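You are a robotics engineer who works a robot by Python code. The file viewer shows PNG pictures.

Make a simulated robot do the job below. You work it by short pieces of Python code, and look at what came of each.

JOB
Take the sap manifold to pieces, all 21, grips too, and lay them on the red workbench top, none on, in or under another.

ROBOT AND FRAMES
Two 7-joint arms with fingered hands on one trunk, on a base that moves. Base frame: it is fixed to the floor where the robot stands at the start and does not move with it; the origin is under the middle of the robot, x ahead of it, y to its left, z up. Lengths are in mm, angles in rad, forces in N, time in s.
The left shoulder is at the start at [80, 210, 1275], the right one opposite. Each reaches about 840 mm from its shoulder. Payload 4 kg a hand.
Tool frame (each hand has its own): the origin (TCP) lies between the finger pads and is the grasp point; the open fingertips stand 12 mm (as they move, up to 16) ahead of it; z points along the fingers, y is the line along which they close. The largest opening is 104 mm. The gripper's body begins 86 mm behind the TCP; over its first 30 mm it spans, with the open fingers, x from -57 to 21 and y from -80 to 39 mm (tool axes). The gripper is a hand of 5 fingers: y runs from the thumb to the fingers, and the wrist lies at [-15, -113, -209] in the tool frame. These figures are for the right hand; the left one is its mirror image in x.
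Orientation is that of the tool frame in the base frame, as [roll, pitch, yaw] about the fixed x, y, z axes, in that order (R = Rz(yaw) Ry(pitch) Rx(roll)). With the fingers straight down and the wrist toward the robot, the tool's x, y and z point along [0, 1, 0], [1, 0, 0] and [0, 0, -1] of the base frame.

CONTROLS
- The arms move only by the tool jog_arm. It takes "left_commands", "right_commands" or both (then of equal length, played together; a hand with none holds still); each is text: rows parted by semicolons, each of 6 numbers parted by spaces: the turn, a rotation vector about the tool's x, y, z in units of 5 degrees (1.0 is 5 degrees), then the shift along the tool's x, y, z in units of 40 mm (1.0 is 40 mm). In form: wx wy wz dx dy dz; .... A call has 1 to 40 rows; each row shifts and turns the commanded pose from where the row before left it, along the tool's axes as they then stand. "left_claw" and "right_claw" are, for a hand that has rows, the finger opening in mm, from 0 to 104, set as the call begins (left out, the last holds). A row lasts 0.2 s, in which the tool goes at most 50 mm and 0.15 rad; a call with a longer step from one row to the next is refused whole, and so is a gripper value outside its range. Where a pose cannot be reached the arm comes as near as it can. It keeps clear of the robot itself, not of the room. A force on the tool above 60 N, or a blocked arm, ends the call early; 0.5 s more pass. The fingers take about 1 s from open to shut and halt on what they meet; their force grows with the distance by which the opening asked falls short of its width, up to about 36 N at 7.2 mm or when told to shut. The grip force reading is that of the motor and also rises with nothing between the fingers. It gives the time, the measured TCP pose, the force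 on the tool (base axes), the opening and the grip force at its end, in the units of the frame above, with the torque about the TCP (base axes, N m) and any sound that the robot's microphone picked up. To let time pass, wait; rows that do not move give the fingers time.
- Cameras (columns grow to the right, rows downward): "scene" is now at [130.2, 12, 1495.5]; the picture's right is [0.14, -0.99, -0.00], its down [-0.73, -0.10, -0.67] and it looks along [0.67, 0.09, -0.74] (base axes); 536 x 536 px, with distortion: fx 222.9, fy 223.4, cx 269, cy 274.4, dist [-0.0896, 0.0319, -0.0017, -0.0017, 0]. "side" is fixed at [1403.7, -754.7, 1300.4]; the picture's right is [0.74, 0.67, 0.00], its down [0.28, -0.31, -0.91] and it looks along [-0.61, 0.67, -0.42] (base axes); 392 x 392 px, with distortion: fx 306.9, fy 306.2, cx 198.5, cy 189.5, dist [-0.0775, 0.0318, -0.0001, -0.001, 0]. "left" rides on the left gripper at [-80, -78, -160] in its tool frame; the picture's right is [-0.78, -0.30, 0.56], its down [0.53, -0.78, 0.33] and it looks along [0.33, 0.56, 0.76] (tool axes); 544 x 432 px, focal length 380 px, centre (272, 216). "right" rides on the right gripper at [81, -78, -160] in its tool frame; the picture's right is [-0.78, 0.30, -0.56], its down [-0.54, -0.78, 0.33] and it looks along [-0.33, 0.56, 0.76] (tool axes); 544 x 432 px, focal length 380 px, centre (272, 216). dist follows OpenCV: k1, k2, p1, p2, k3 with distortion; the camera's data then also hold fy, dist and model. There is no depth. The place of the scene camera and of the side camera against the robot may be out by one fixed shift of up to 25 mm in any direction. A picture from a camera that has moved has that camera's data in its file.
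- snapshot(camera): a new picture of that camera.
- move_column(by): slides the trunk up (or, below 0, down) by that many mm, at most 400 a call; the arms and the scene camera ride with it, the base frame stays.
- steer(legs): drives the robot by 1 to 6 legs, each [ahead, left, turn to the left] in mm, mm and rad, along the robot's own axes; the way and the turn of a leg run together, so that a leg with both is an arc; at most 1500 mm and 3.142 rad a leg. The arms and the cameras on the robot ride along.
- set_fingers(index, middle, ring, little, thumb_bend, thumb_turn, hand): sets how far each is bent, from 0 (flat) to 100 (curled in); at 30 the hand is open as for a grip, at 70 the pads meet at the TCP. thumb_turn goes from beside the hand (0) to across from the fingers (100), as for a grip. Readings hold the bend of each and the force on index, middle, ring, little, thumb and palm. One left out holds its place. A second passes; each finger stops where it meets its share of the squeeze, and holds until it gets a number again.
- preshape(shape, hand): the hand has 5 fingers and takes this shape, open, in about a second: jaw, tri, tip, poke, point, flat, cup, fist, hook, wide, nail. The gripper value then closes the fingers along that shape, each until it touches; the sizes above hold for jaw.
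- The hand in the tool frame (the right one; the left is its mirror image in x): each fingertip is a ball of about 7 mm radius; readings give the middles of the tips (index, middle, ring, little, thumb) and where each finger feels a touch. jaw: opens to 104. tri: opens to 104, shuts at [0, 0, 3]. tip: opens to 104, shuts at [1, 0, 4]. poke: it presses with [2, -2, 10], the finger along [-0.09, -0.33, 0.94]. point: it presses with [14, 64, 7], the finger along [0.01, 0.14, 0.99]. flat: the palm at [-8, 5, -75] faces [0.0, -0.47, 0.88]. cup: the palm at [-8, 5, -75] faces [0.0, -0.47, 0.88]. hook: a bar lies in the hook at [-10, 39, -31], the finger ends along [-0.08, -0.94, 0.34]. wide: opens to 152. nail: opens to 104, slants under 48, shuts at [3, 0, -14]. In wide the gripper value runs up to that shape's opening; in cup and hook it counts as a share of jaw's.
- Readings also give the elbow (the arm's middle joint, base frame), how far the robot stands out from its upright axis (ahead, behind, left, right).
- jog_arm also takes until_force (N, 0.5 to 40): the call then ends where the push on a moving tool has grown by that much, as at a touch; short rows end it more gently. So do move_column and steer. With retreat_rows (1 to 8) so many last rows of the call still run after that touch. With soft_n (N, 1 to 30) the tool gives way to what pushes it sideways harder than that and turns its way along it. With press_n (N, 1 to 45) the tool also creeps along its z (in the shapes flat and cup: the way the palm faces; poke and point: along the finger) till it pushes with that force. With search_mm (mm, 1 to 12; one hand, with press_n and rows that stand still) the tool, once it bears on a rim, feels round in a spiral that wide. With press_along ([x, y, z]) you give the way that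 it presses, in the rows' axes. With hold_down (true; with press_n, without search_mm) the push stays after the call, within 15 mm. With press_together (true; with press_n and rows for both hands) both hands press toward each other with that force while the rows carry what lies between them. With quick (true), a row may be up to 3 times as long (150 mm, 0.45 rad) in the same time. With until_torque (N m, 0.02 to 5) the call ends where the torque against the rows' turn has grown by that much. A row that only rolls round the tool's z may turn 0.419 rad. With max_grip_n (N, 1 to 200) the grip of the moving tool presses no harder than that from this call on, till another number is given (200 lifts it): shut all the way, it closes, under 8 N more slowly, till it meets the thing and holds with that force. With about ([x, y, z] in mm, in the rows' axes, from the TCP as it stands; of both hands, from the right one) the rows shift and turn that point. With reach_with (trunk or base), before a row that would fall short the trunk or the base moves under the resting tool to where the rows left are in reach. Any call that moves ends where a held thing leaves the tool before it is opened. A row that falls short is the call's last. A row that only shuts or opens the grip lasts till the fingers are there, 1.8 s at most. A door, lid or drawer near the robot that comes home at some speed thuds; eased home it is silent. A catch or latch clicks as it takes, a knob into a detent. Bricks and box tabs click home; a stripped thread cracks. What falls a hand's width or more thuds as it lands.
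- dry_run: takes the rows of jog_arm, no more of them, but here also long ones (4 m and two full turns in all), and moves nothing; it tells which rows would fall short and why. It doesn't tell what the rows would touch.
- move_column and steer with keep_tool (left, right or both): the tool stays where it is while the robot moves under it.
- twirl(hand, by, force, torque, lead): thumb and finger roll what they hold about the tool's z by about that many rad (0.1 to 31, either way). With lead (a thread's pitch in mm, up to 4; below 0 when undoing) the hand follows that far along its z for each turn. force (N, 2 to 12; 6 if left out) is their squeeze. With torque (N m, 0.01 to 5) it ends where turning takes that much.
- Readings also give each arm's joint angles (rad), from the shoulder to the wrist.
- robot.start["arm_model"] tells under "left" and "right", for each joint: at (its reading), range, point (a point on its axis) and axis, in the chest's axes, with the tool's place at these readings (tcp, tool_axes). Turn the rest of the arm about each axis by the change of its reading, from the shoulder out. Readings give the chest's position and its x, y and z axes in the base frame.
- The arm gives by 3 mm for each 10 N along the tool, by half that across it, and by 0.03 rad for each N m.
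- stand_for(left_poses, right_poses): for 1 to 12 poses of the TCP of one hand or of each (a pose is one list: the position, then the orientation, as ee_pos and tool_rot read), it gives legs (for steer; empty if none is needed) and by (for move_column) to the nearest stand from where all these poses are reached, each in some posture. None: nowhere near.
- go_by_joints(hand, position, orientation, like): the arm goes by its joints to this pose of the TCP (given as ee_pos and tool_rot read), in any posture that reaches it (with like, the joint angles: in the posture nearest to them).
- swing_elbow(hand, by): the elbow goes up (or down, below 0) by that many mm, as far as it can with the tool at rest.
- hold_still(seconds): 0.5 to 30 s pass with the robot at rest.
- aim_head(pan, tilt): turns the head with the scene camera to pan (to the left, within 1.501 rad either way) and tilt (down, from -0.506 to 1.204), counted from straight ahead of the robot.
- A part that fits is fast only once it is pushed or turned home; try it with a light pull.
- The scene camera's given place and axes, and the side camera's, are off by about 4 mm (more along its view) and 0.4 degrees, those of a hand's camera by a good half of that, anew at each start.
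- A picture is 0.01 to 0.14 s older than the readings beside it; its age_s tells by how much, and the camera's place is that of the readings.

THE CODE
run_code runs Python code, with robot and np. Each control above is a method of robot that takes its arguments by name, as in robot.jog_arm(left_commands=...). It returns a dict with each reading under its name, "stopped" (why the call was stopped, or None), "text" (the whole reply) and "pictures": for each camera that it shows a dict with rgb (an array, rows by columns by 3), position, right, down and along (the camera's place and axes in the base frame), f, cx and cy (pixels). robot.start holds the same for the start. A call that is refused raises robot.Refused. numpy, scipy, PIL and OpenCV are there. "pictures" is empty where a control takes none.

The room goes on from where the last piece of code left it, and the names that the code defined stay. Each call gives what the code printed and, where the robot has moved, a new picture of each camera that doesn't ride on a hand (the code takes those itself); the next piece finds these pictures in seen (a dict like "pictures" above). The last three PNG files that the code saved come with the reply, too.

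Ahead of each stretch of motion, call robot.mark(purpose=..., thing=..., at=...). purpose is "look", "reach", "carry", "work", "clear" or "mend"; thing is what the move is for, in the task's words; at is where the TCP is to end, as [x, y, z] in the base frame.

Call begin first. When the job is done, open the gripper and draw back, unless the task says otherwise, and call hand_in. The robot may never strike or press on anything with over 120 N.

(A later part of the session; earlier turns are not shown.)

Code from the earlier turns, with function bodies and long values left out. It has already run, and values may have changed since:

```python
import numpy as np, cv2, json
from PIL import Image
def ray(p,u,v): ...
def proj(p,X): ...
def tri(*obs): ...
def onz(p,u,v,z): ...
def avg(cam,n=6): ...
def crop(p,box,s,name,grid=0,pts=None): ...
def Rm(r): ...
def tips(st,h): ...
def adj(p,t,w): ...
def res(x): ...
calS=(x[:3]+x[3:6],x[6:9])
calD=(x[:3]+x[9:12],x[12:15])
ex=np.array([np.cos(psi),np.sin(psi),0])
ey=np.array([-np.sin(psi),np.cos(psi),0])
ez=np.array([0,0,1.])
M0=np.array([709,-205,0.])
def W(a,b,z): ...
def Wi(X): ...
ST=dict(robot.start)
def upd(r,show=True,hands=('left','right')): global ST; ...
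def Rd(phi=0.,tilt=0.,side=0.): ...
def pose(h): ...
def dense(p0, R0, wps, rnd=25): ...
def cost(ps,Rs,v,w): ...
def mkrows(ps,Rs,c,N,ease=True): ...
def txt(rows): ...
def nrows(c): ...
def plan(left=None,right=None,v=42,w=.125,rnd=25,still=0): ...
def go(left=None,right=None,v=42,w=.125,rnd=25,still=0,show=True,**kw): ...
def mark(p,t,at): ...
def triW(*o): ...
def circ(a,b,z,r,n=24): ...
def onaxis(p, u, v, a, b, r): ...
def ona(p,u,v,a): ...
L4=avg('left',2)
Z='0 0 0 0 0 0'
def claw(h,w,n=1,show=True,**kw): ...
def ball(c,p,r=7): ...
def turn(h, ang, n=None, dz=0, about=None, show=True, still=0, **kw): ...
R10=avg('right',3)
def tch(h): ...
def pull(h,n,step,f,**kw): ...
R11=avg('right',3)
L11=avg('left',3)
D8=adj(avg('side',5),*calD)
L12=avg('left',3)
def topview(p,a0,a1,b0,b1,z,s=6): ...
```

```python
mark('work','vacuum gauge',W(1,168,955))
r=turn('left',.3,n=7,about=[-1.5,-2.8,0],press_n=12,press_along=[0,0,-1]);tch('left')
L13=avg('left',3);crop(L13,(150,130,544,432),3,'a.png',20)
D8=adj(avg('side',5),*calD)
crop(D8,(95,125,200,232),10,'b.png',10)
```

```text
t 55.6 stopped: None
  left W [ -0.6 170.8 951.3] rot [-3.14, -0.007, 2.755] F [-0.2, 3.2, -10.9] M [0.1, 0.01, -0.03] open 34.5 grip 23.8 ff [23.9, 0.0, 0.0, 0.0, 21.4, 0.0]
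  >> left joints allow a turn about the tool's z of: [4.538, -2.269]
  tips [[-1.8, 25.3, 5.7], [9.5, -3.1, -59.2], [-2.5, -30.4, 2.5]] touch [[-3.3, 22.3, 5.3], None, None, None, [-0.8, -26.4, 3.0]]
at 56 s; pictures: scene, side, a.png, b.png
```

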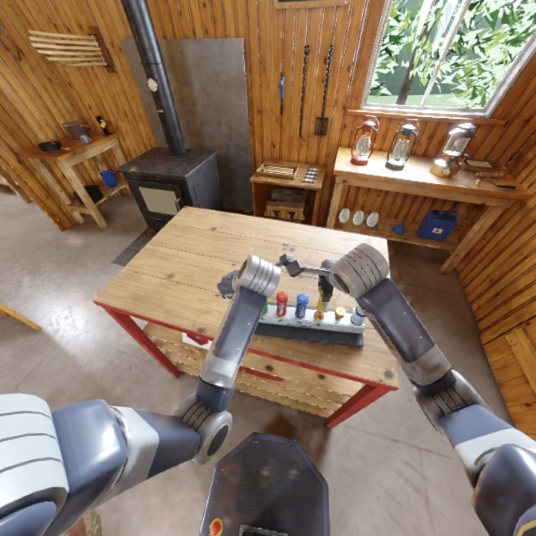

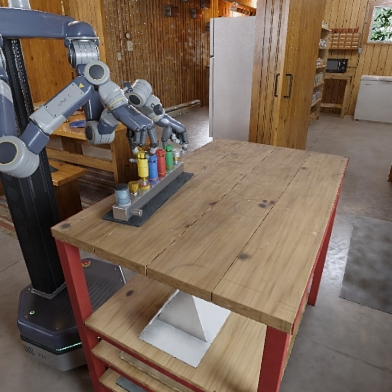

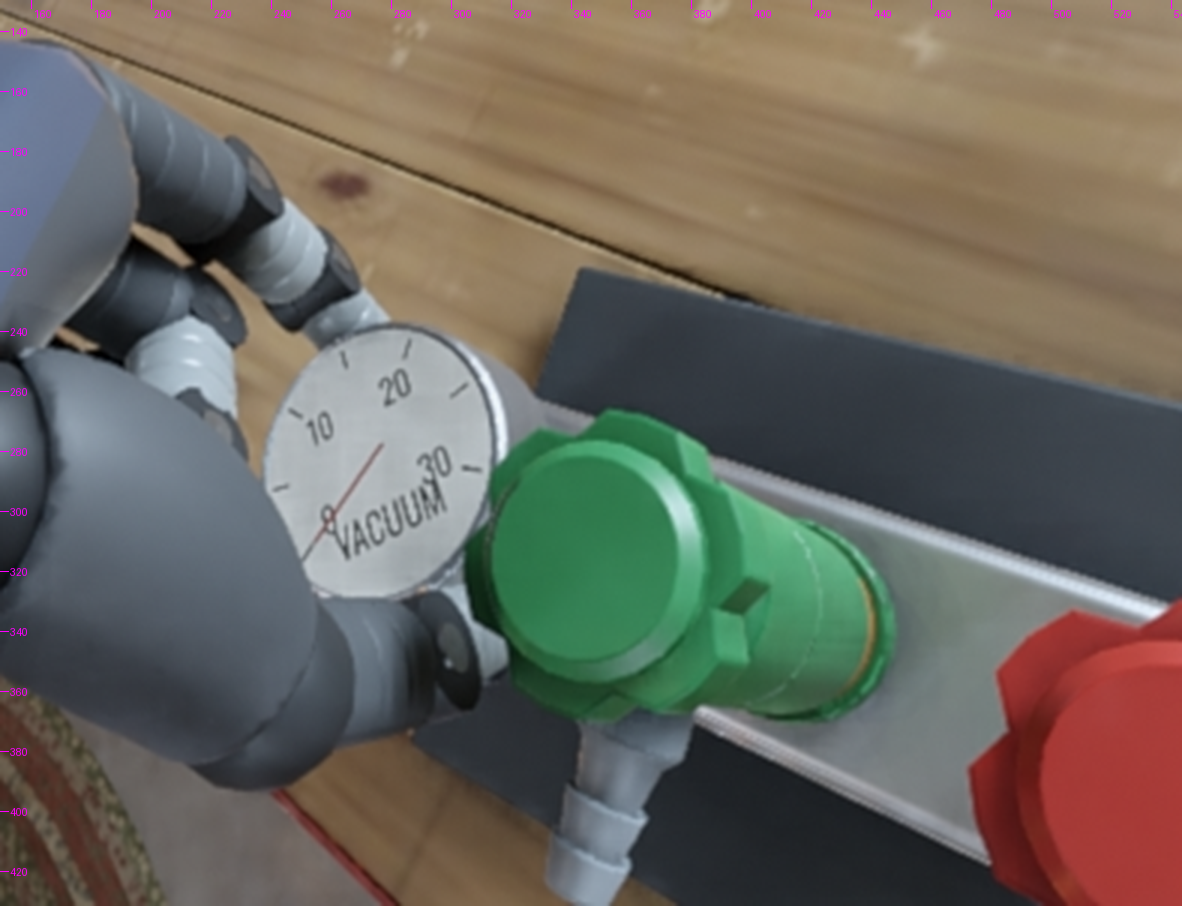

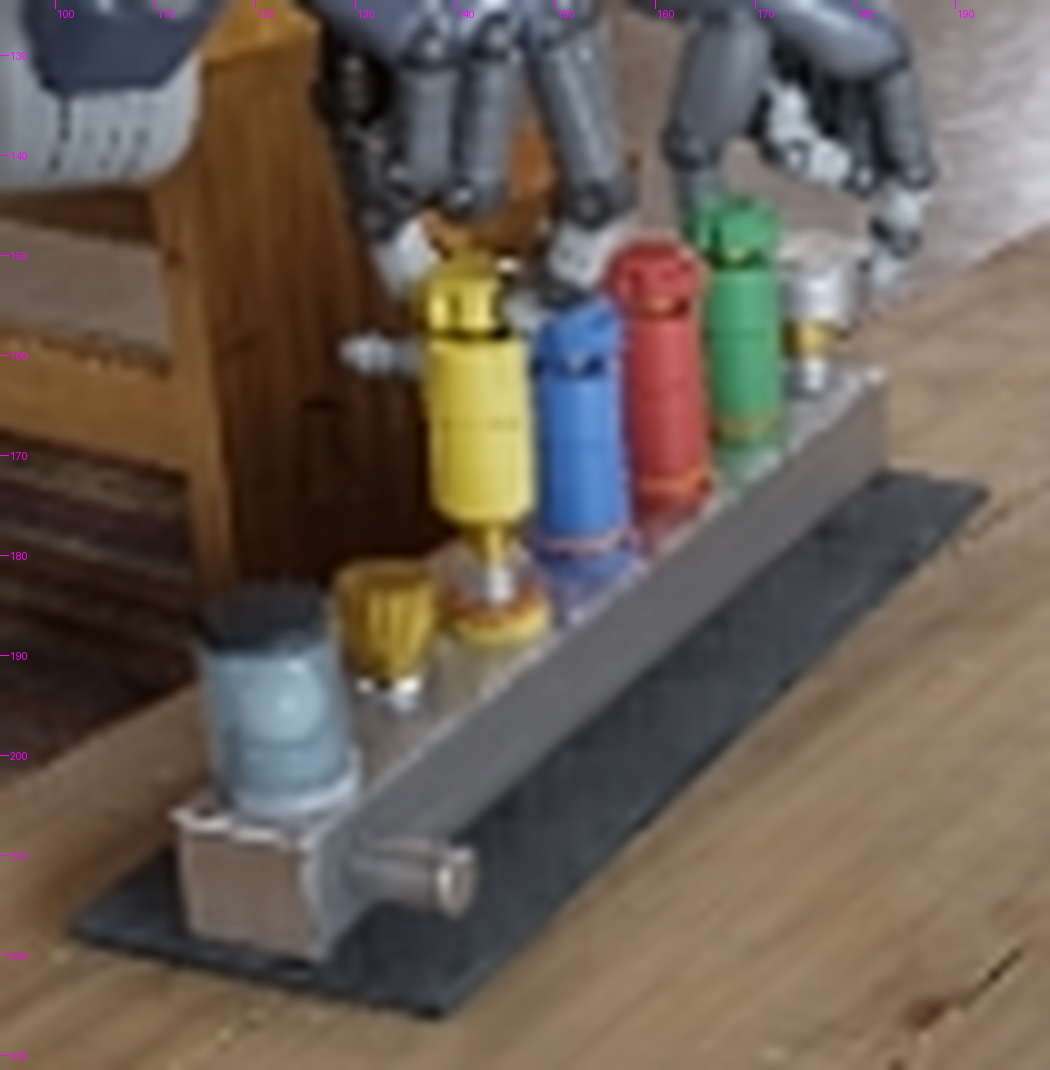

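```python
th=np.radians(45)
RR=Rd(0,0,th);RL=Rd(0,0,th-np.pi/2)
V=W(125,30,1000)
u=-RR[:,2]
tr=[(W(2,-54,1040),Rd()),(W(70,-45,1045),Rd(0,0,.25)),(V+52*u,RR)]
tl=[(W(0,174,1015),Rd(.35)),(W(60,160,1045),Rd(0,0,-.3)),(V-70*RL[:,2],RL)]
print(robot.dry_run(**plan(tl,tr))['text'])
print(robot.dry_run(**plan(tl+[(V,RL)],tr+[(V+100*u,RR)]))['text'])
```

```text
every row is in reach
left fingertips at the last pose, as now bent (base frame): [[821.0, -83.0, 1056.0], [775.0, -44.0, 1093.0], [767.0, -29.0, 1086.0], [763.0, -19.0, 1081.0], [768.0, -102.0, 1056.0]]
right fingertips at the last pose, as now bent (base frame): [[838.0, -153.0, 1039.0], [845.0, -163.0, 1027.0], [847.0, -228.0, 1066.0], [849.0, -240.0, 1061.0], [806.0, -172.0, 1034.0]]
every row is in reach
left fingertips at the last pose, as now bent (base frame): [[840.0, -129.0, 1006.0], [794.0, -90.0, 1043.0], [786.0, -75.0, 1037.0], [782.0, -65.0, 1031.0], [787.0, -148.0, 1007.0]]
right fingertips at the last pose, as now bent (base frame): [[851.0, -184.0, 1073.0], [858.0, -194.0, 1061.0], [859.0, -259.0, 1099.0], [862.0, -271.0, 1094.0], [819.0, -204.0, 1068.0]]
at 56 s; pictures: scene, side
```

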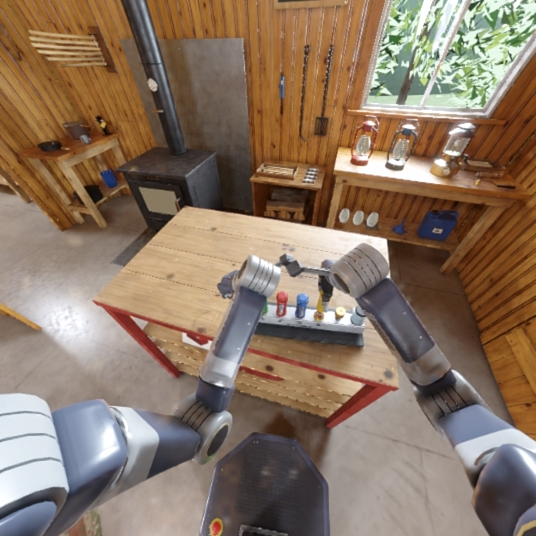

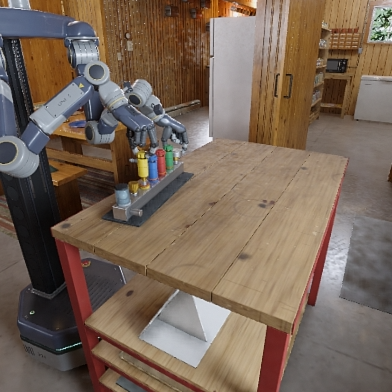

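```python
mark('carry','yellow valve',V+52*u)
r=claw('left',56,1,show=False)
r=go(tl,tr)
r=upd(robot.preshape(shape='tri',hand='left'),0)
tch('right');tch('left')
L14=avg('left',3);R14=avg('right',3)
crop(L14,(100,50,544,432),2.8,'a.png',20)
crop(R14,(50,100,400,432),3,'b.png',20)
D14=adj(avg('side',5),*calD)
crop(D14,(95,100,255,232),7,'c.png',10)
```

```text
t 61.5 stopped: None
  left W [ 125.2   78.4 1059. ] rot [3.136, 0.789, 1.945] F [-0.2, 0.8, -0.2] M [0.0, 0.02, 0.0] open 56.8 grip 0.1 ff [0.0, 0.0, 0.0, 0.1, 0.0, 0.0]
  right W [ 124.2   -7.  1036.8] rot [3.141, -0.787, 1.953] F [0.2, -0.4, -0.3] M [-0.05, 0.02, 0.01] open 22.4 grip 19.9 ff [8.4, 11.4, 0.0, 0.0, 17.7, 0.0]
  >> left joints allow a turn about the tool's z of: [1.745, -2.094]
  >> right joints allow a turn about the tool's z of: [2.094, -1.571]
  tips [[9.4, 14.6, 4.1], [-9.8, 18.1, 3.0], [0.4, -21.5, 2.7]] touch [[7.1, 10.5, 4.2], [-6.9, 14.6, 3.2], None, None, [-0.9, -17.1, 3.6]]
  tips [[-8.1, 54.7, 3.7], [9.3, 51.5, 4.4], [-0.1, -58.7, 0.4]] touch [[-3.3, 22.3, 5.3], None, None, None, [-0.8, -26.4, 3.0]]
at 66 s; pictures: scene, side, a.png, b.png, c.png
```

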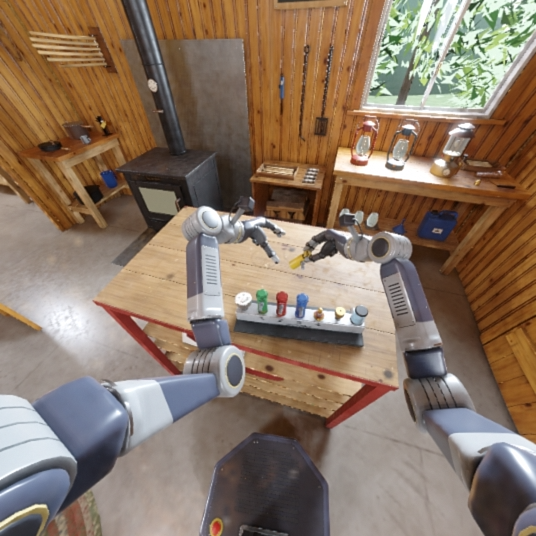

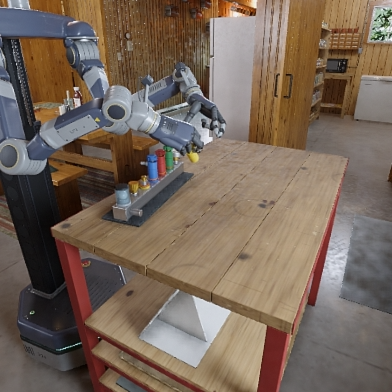

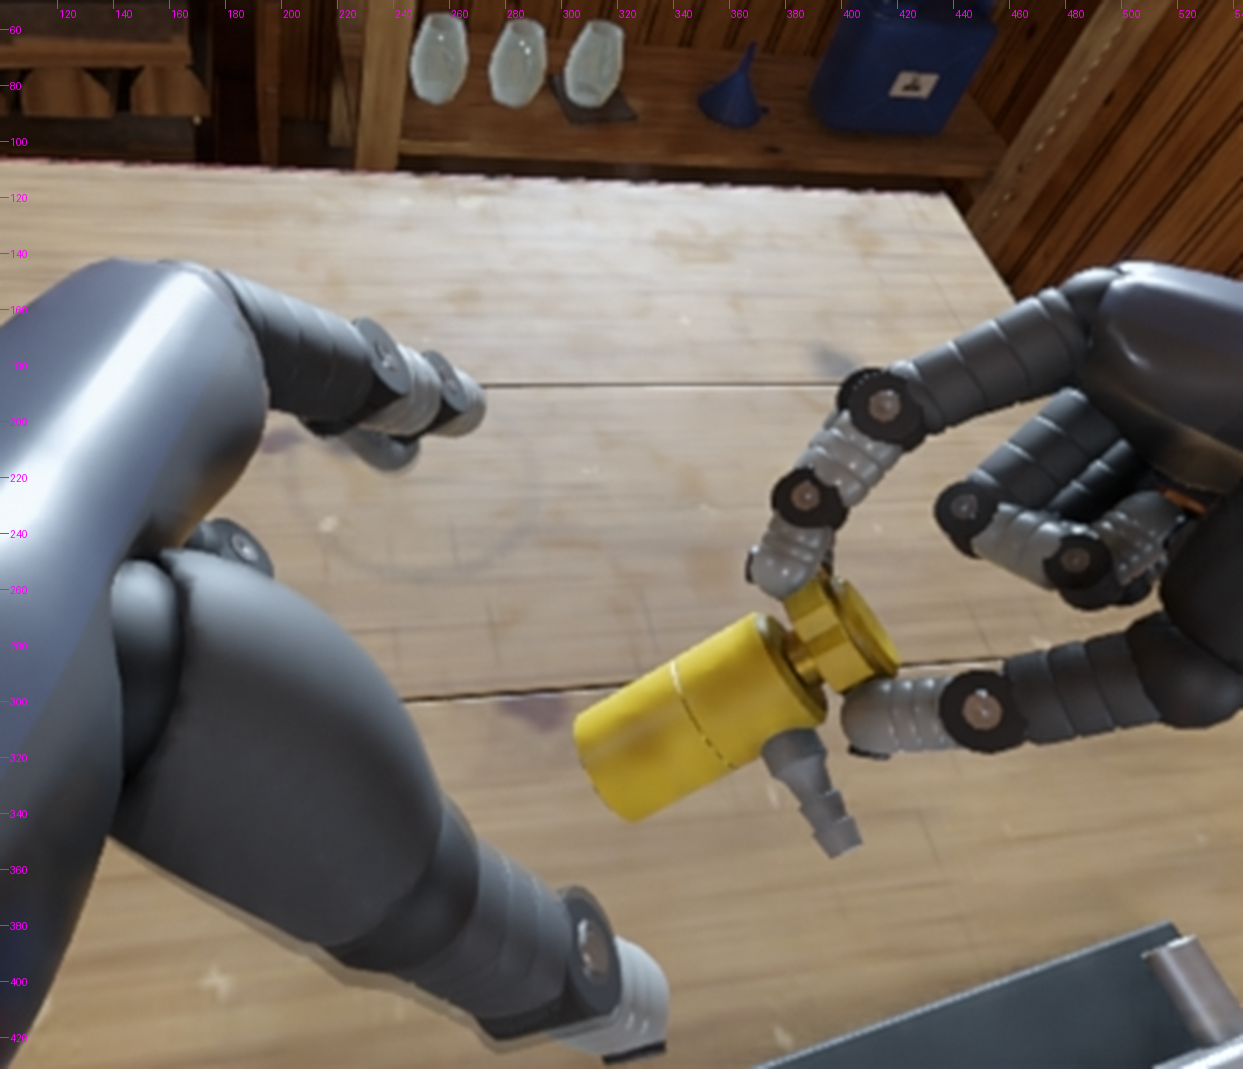

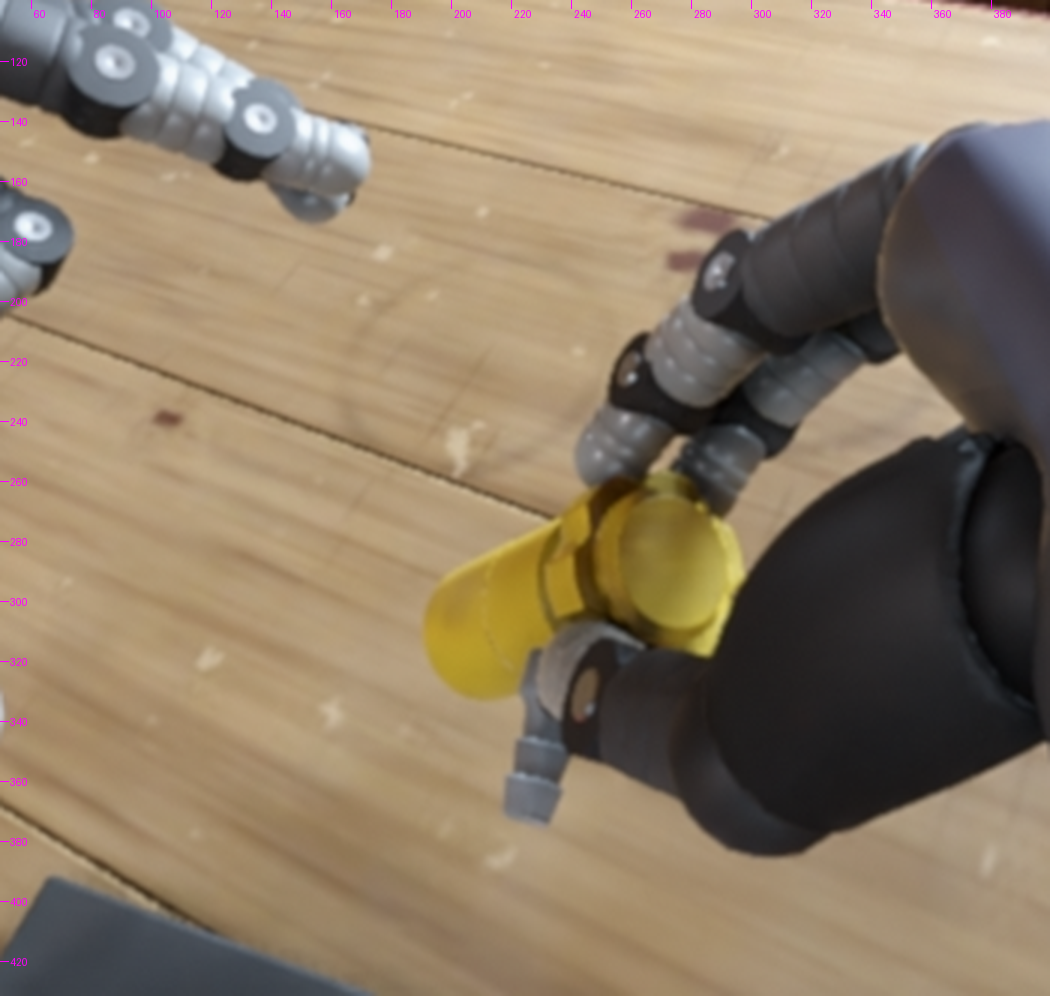

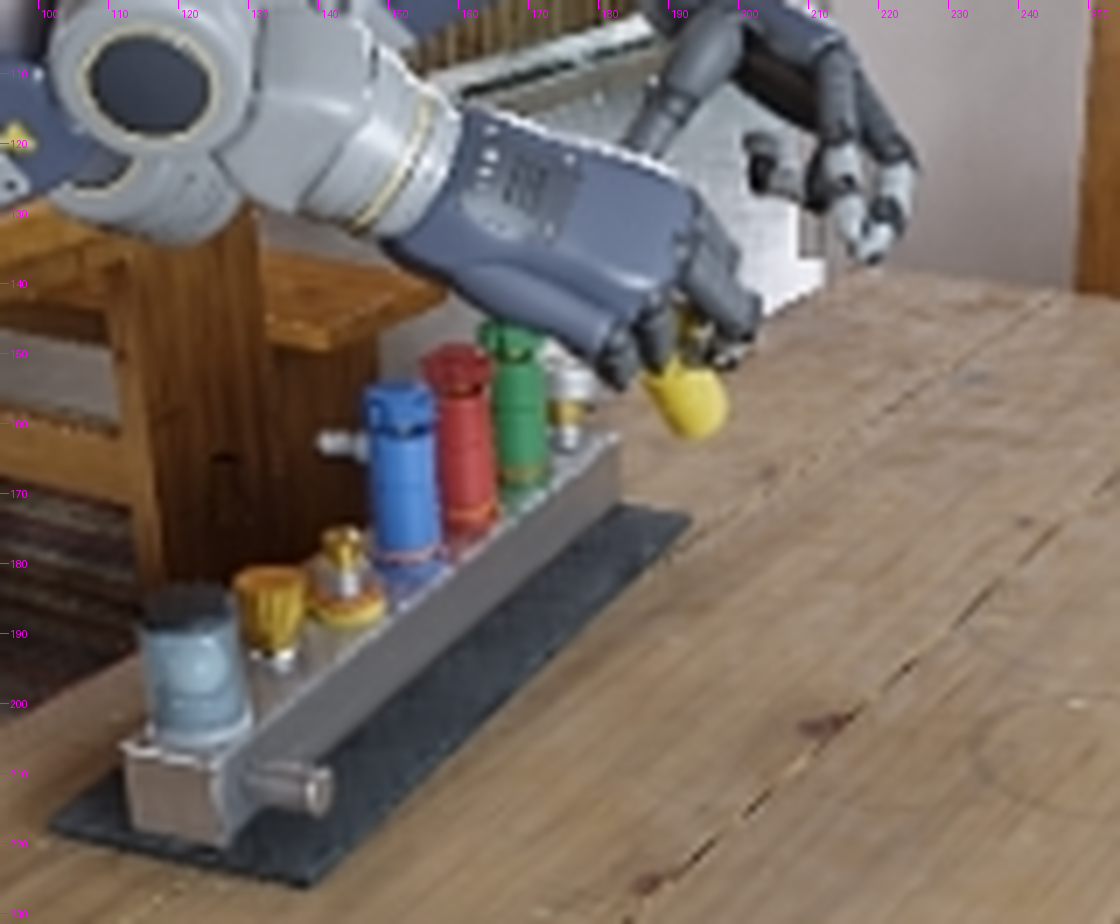

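```python
L14=avg('left',3)
def tcirc(h,c,r,n=24):
    p,R=pose(h);return np.array([p+R@np.array([c[0]+r*np.cos(t),c[1]+r*np.sin(t),c[2]]) for t in np.linspace(0,6.283,n,endpoint=False)])
pts=np.vstack([tcirc('right',(-1.5,-1.3,z),r) for z,r in((-4,11),(15,15),(38,15),(70,15))])
crop(L14,(270,220,450,380),6,'a.png',20,pts)
crop(R14,(170,230,320,390),6,'b.png',20,pts)
S14=adj(avg('scene',6),*calS)
crop(S14,(275,235,375,335),10,'c.png',10)
```

```text
at 71 s; pictures: a.png, b.png, c.png
```

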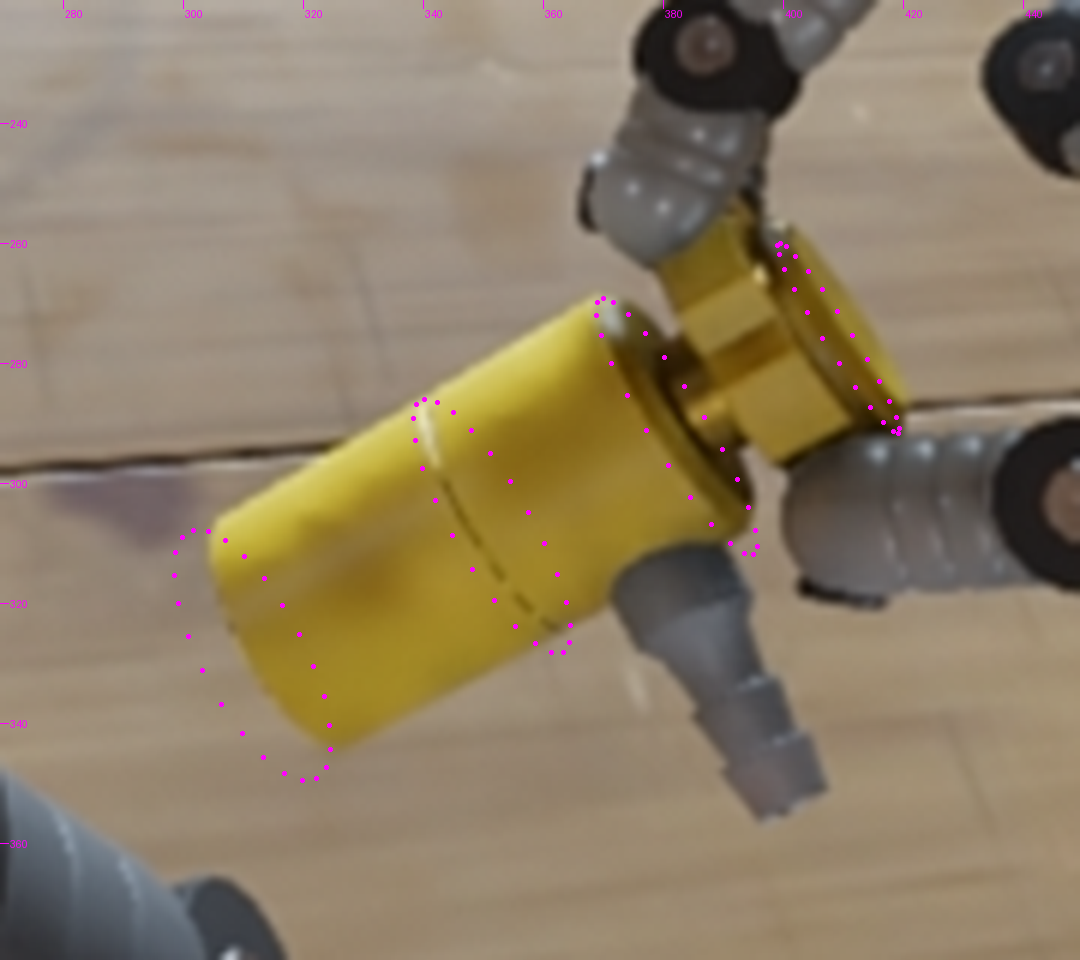

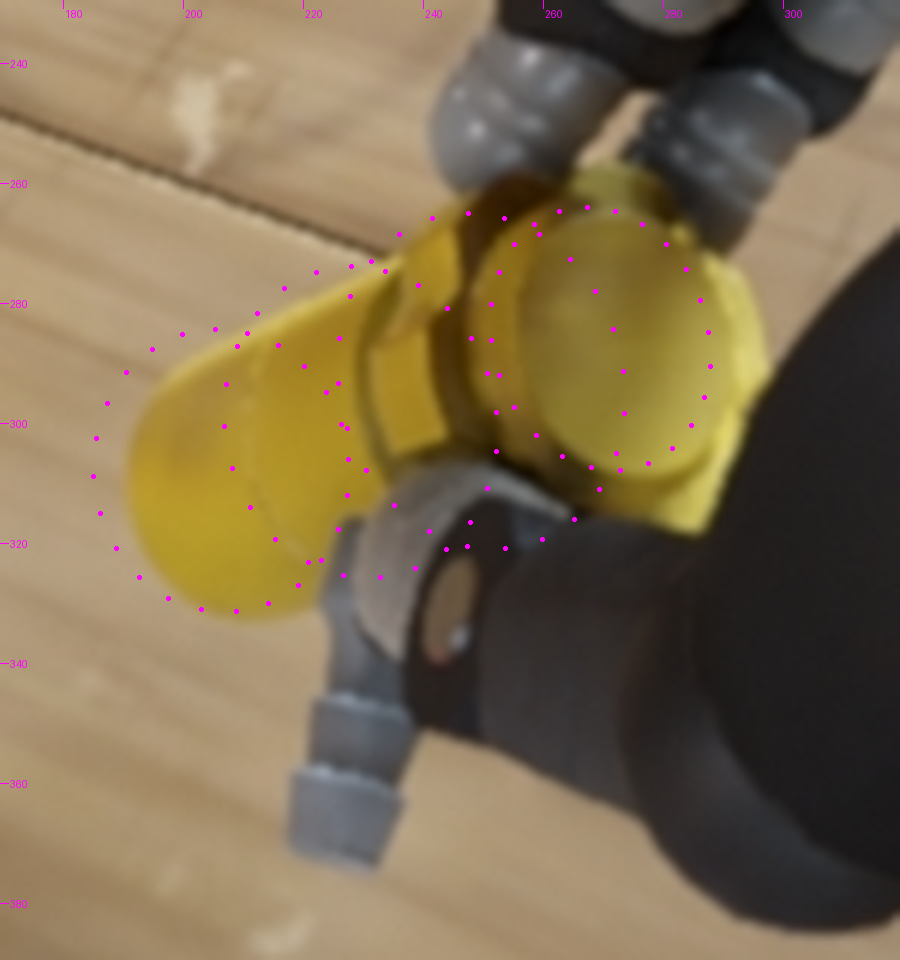

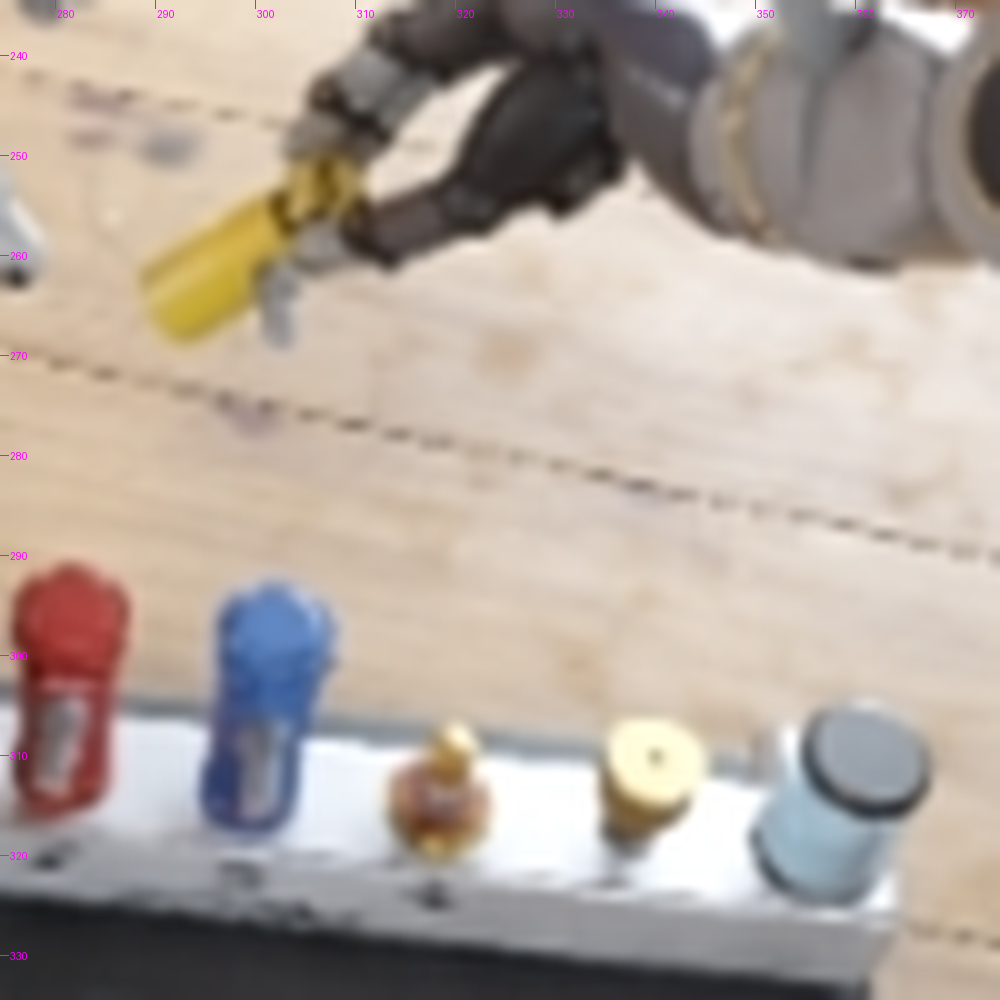

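```python
def tch(h): print('  tips',[ST[h+'_fingertips'][i] for i in (0,1,4)],'touch',ST.get(h+'_touch') if (h+'_touch') in ST['text'] else None)
pR,R_=pose('right')
tgt=pR+R_@np.array([-.5,.3,49])
mark('reach','yellow valve body',tgt)
pL,_=pose('left')
r=go(left=[(tgt-45*RL[:,2],RL),(tgt,RL)],left_claw=58,v=30)
r=claw('left',0,4,max_grip_n=28);tch('left');print(ST['right_contact_force'])
mark('work','yellow grip',pR+30*u)
r=pull('right',8,4,20);print(ST['left_contact_force']);tch('left')
L15=avg('left',2);R15=avg('right',2)
crop(L15,(150,130,450,400),3.5,'a.png',20)
crop(R15,(100,150,400,432),3.5,'b.png',20)
```

```text
t 72.9 stopped: None
  left W [ 123.6   27.7 1001.1] rot [3.133, 0.787, 1.944] F [0.8, -0.4, 1.0] M [-0.04, 0.04, -0.01] open 57.0 grip 0.1 ff [0.0, 0.0, 0.0, 0.1, 0.0, 0.0]
  >> left joints allow a turn about the tool's z of: [1.571, -1.92]
t 75.5 stopped: None
  left W [ 124.8   27.6 1001. ] rot [3.141, 0.79, 1.949] F [0.9, 0.9, -0.2] M [-0.02, 0.07, 0.0] open 18.0 grip 28.3 ff [14.8, 11.8, 0.1, 0.0, 25.4, 0.1]
  >> left joints allow a turn about the tool's z of: [1.571, -1.92]
  tips [[-8.6, 16.7, 4.8], [7.2, 16.0, 3.2], [0.0, -19.5, 2.3]] touch [[-10.0, 12.3, 4.3], [8.0, 11.8, 4.1], None, None, [0.9, -16.1, 3.6]]
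[-1.0, -0.9, -1.6]
t 77.6 stopped: None
  right W [ 124.6  -31.1 1058.6] rot [3.138, -0.787, 1.956] F [0.3, 0.0, 0.0] M [0.02, 0.0, -0.02] open 20.9 grip 19.9 ff [8.1, 10.5, 0.1, 0.1, 16.6, 0.0]
  >> right joints allow a turn about the tool's z of: [2.094, -1.571]
  >> heard: pop
  tips [[7.8, 15.1, 4.1], [-9.3, 18.0, 5.1], [0.4, -22.2, 3.3]] touch [[6.4, 10.8, 4.0], [-7.2, 14.4, 3.7], None, None, [-0.5, -16.7, 2.6]]
[0.1, 0.2, -0.4]
  tips [[-10.8, 14.5, 3.6], [6.8, 16.4, 2.9], [0.3, -21.8, 3.5]] touch [[-11.3, 11.0, 4.6], [6.9, 11.1, 2.5], None, None, [-0.2, -17.0, 3.3]]
at 78 s; pictures: scene, side, a.png, b.png
```

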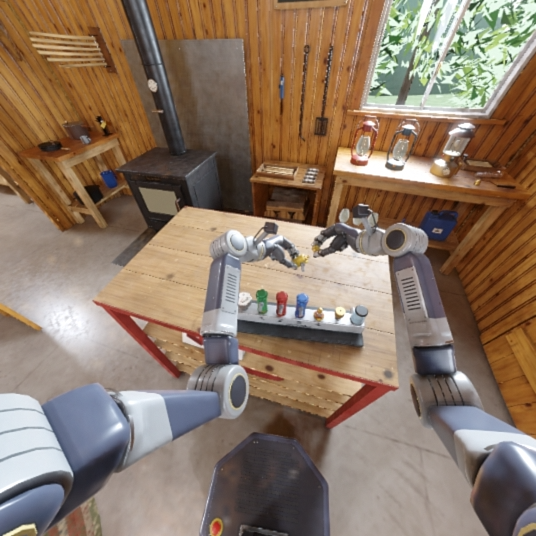

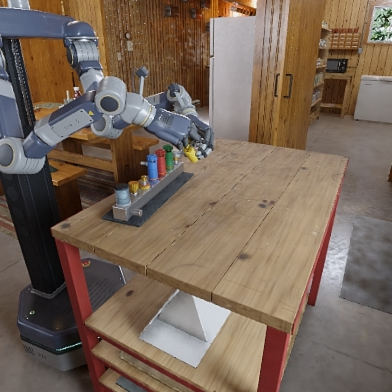

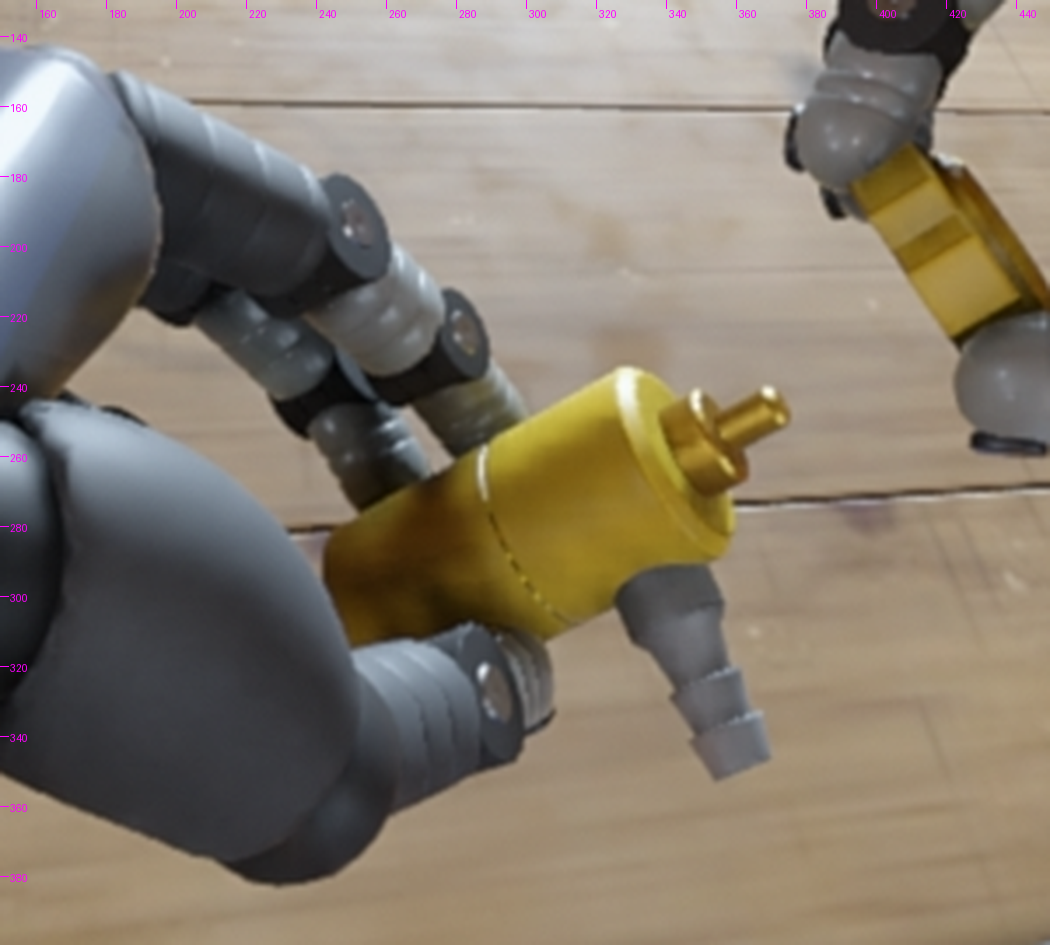

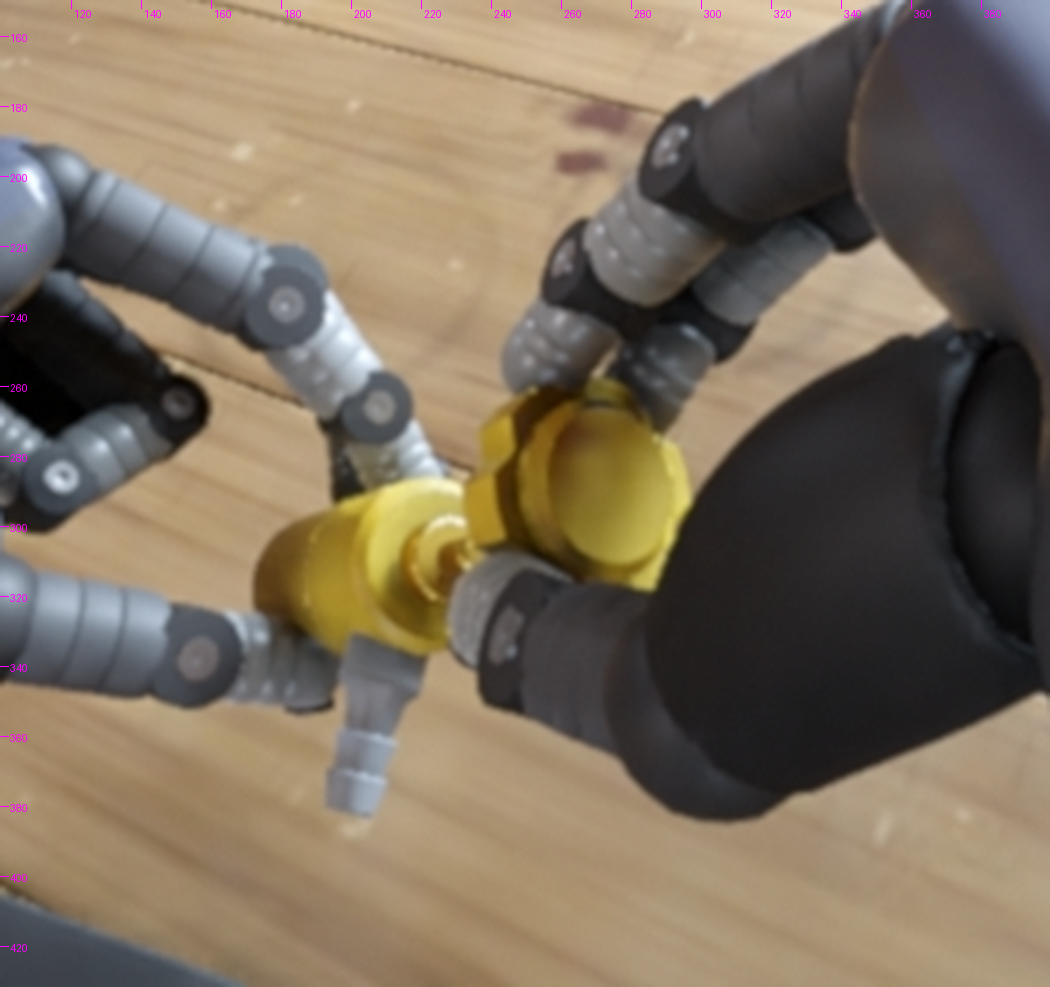

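```python
mark('carry','yellow grip and yellow valve body',W(210,-190,872))
tr=[(W(190,-150,985),Rd(0,0,.2)),(W(210,-190,915),Rd()),(W(210,-190,882),Rd())]
tl=[(W(175,190,975),Rd(0,0,-.2)),(W(200,240,920),Rd()),(W(200,240,888),Rd())]
print(robot.dry_run(**plan(tl,tr))['text'].split('\n')[0])
r=go(tl,tr)
def down(h,n,step,f=3,**kw):
    return upd(robot.jog_arm(**{h+'_commands':'; '.join(['0 0 0 0 0 %.4f'%(step/40)]*n)},until_force=f,**kw),1,[h])
r=down('right',8,2.5);tch('right')
r=down('left',8,2.5);tch('left')
L16=avg('left',1);R16=avg('right',1)
crop(L16,(150,130,450,400),3,'a.png',20)
crop(R16,(100,150,400,432),3,'b.png',20)
```

```text
every row is in reach
t 79.9 stopped: None
  left W [198.9 240.7 887. ] rot [-3.14, -0.005, 1.951] F [-0.2, -0.7, -0.5] M [0.02, -0.05, -0.01] open 15.9 grip 28.2 ff [16.0, 11.6, 0.0, 0.0, 26.9, 0.0]
  right W [ 209.  -188.4  881. ] rot [-3.133, 0.003, 1.95] F [-1.0, 0.6, -0.7] M [-0.05, -0.02, -0.03] open 21.8 grip 19.9 ff [6.4, 10.8, 0.0, 0.0, 17.4, 0.0]
  >> left joints allow a turn about the tool's z of: [0.873, -1.047]
  >> right joints allow a turn about the tool's z of: [1.047, -0.698]
t 81.7 stopped: stopped in row 6 (right hand): the force on the tool changed by as much as was asked; the commanded pose now lies on the row's line, as far along as the tool got
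  right W [ 209.6 -190.5  871.8] rot [-3.134, 0.002, 1.951] F [-0.5, -0.4, 0.3] M [0.04, -0.03, -0.02] open 21.9 grip 19.9 ff [5.6, 13.0, 0.0, 0.1, 18.2, 0.1]
  >> right joints allow a turn about the tool's z of: [1.047, -0.698]
  >> stopped in row 6 (right hand): the force on the tool changed by as much as was asked; the commanded pose now lies on the row's line, as far along as the tool got
  tips [[8.6, 15.1, 2.3], [-7.7, 18.8, 2.5], [-0.7, -20.6, 2.4]] touch [[6.5, 10.2, 3.2], [-8.3, 15.9, 3.8], None, None, [-1.3, -16.6, 3.4]]
t 83.4 stopped: stopped in row 6 (left hand): the force on the tool changed by as much as was asked; the commanded pose now lies on the row's line, as far along as the tool got
  left W [200.9 239.1 879.3] rot [-3.14, -0.004, 1.953] F [0.6, -0.2, 0.8] M [0.01, 0.02, -0.02] open 15.1 grip 27.9 ff [16.1, 11.5, 0.0, 0.1, 27.2, 0.0]
  >> left joints allow a turn about the tool's z of: [0.873, -1.047]
  >> stopped in row 6 (left hand): the force on the tool changed by as much as was asked; the commanded pose now lies on the row's line, as far along as the tool got
  tips [[-10.9, 14.3, 3.9], [6.6, 15.9, 3.6], [-0.9, -21.4, 3.3]] touch [[-11.0, 10.7, 3.6], [6.4, 12.2, 3.5], None, None, [-1.9, -15.9, 4.2]]
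at 83 s; pictures: scene, side, a.png, b.png
```

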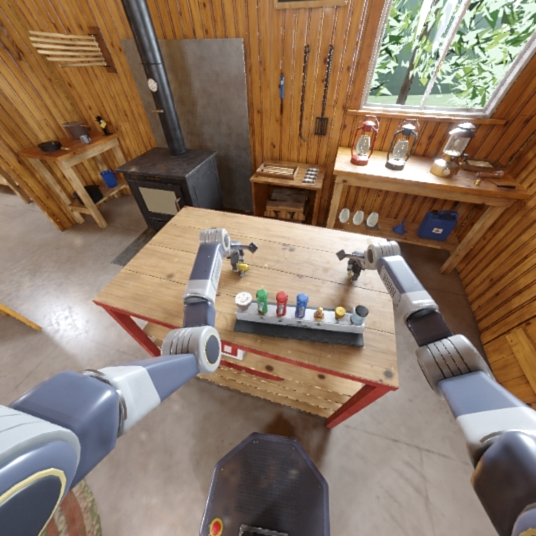

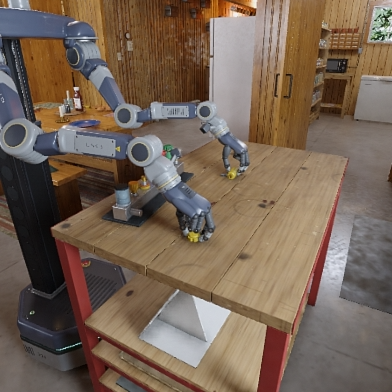

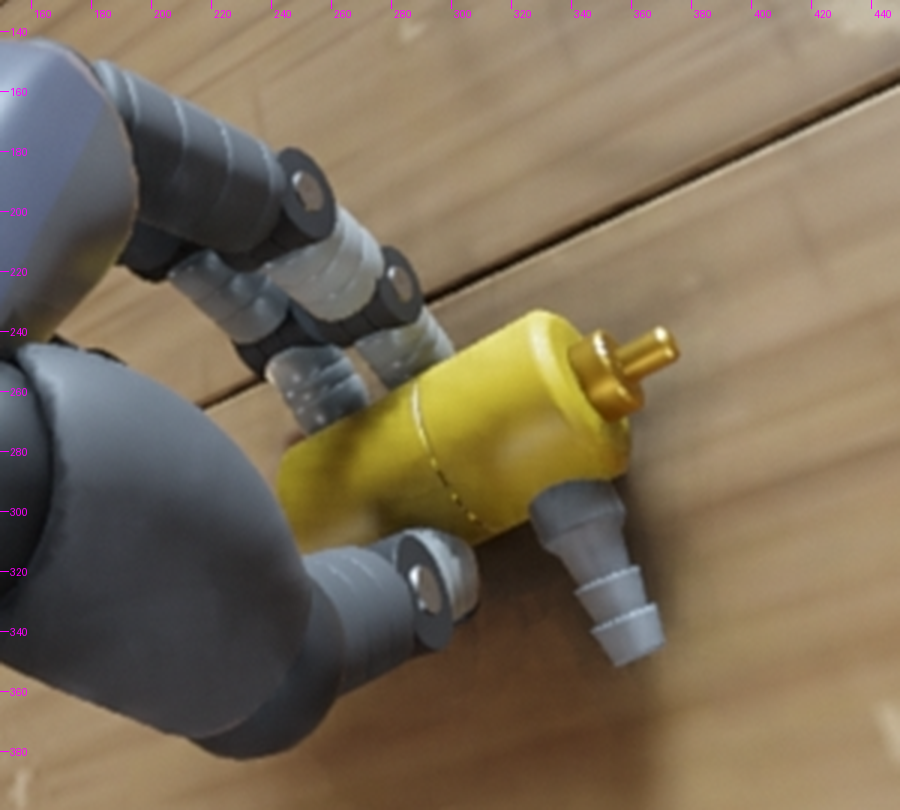

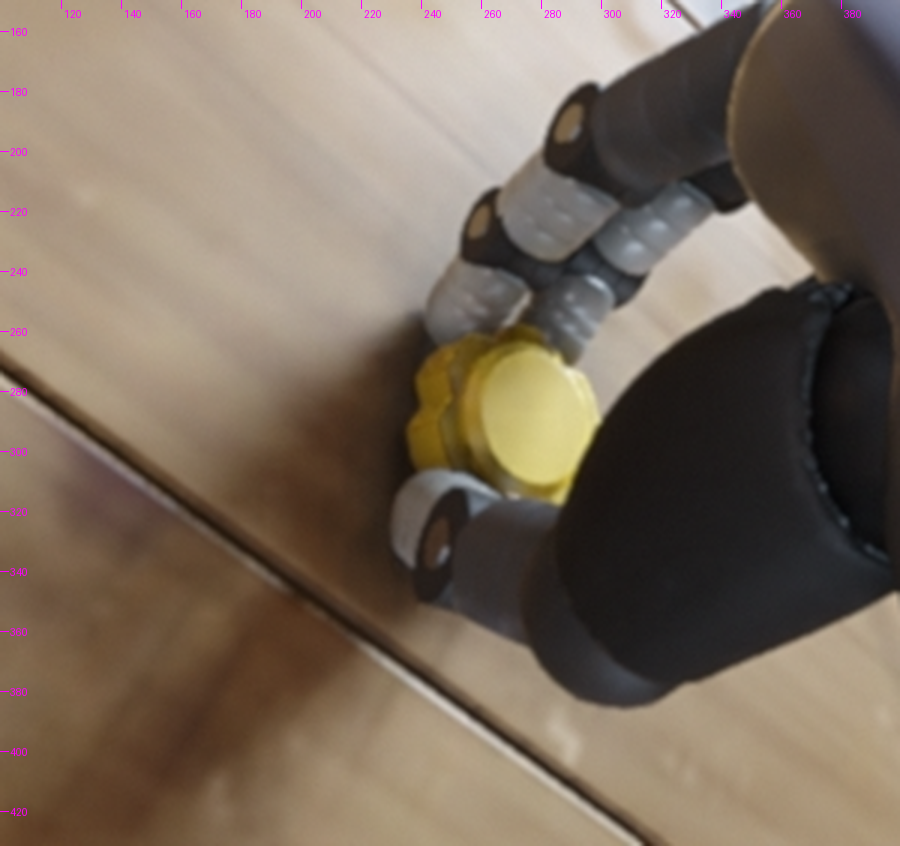

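```python
def claws(l=None,r=None,n=1,show=False,**kw):
    a={}
    if l is not None: a.update(left_commands='; '.join([Z]*n),left_claw=l)
    if r is not None: a.update(right_commands='; '.join([Z]*n),right_claw=r)
    return upd(robot.jog_arm(**a,**kw),show)
mark('clear','yellow grip and yellow valve body',W(210,-190,920))
r=claws(46,50)
mark('reach','blue grip',W(0,1,987))
tr=[(W(210,-190,935),Rd()),(W(60,-40,1030),Rd()),(W(0,1,1030),Rd()),(W(0,1,1010),Rd())]
tl=[(W(200,240,935),Rd()),(W(165,225,1010),Rd(0,0,-.3))]
r=go(tl,tr,right_claw=52)
R17=avg('right',2);crop(R17,(0,130,400,432),3,'a.png',20)
```

```text
t 87.8 stopped: None
  left W [ 164.7  226.8 1010.6] rot [-3.139, 0.298, 1.956] F [-0.3, -0.5, -0.9] M [-0.01, 0.01, -0.03] open 45.1 grip 0.1 ff [0.1, 0.0, 0.0, 0.0, 0.1, 0.0]
  right W [  -0.8    2.3 1009.1] rot [3.139, 0.001, 1.949] F [0.4, -0.4, 0.0] M [0.01, 0.03, 0.01] open 51.9 grip 0.1 ff [0.0, 0.0, 0.0, 0.0, 0.0, 0.0]
  >> left joints allow a turn about the tool's z of: [1.222, -1.745]
  >> right joints allow a turn about the tool's z of: [0.524, -3.665]
at 88 s; pictures: scene, side, a.png
```

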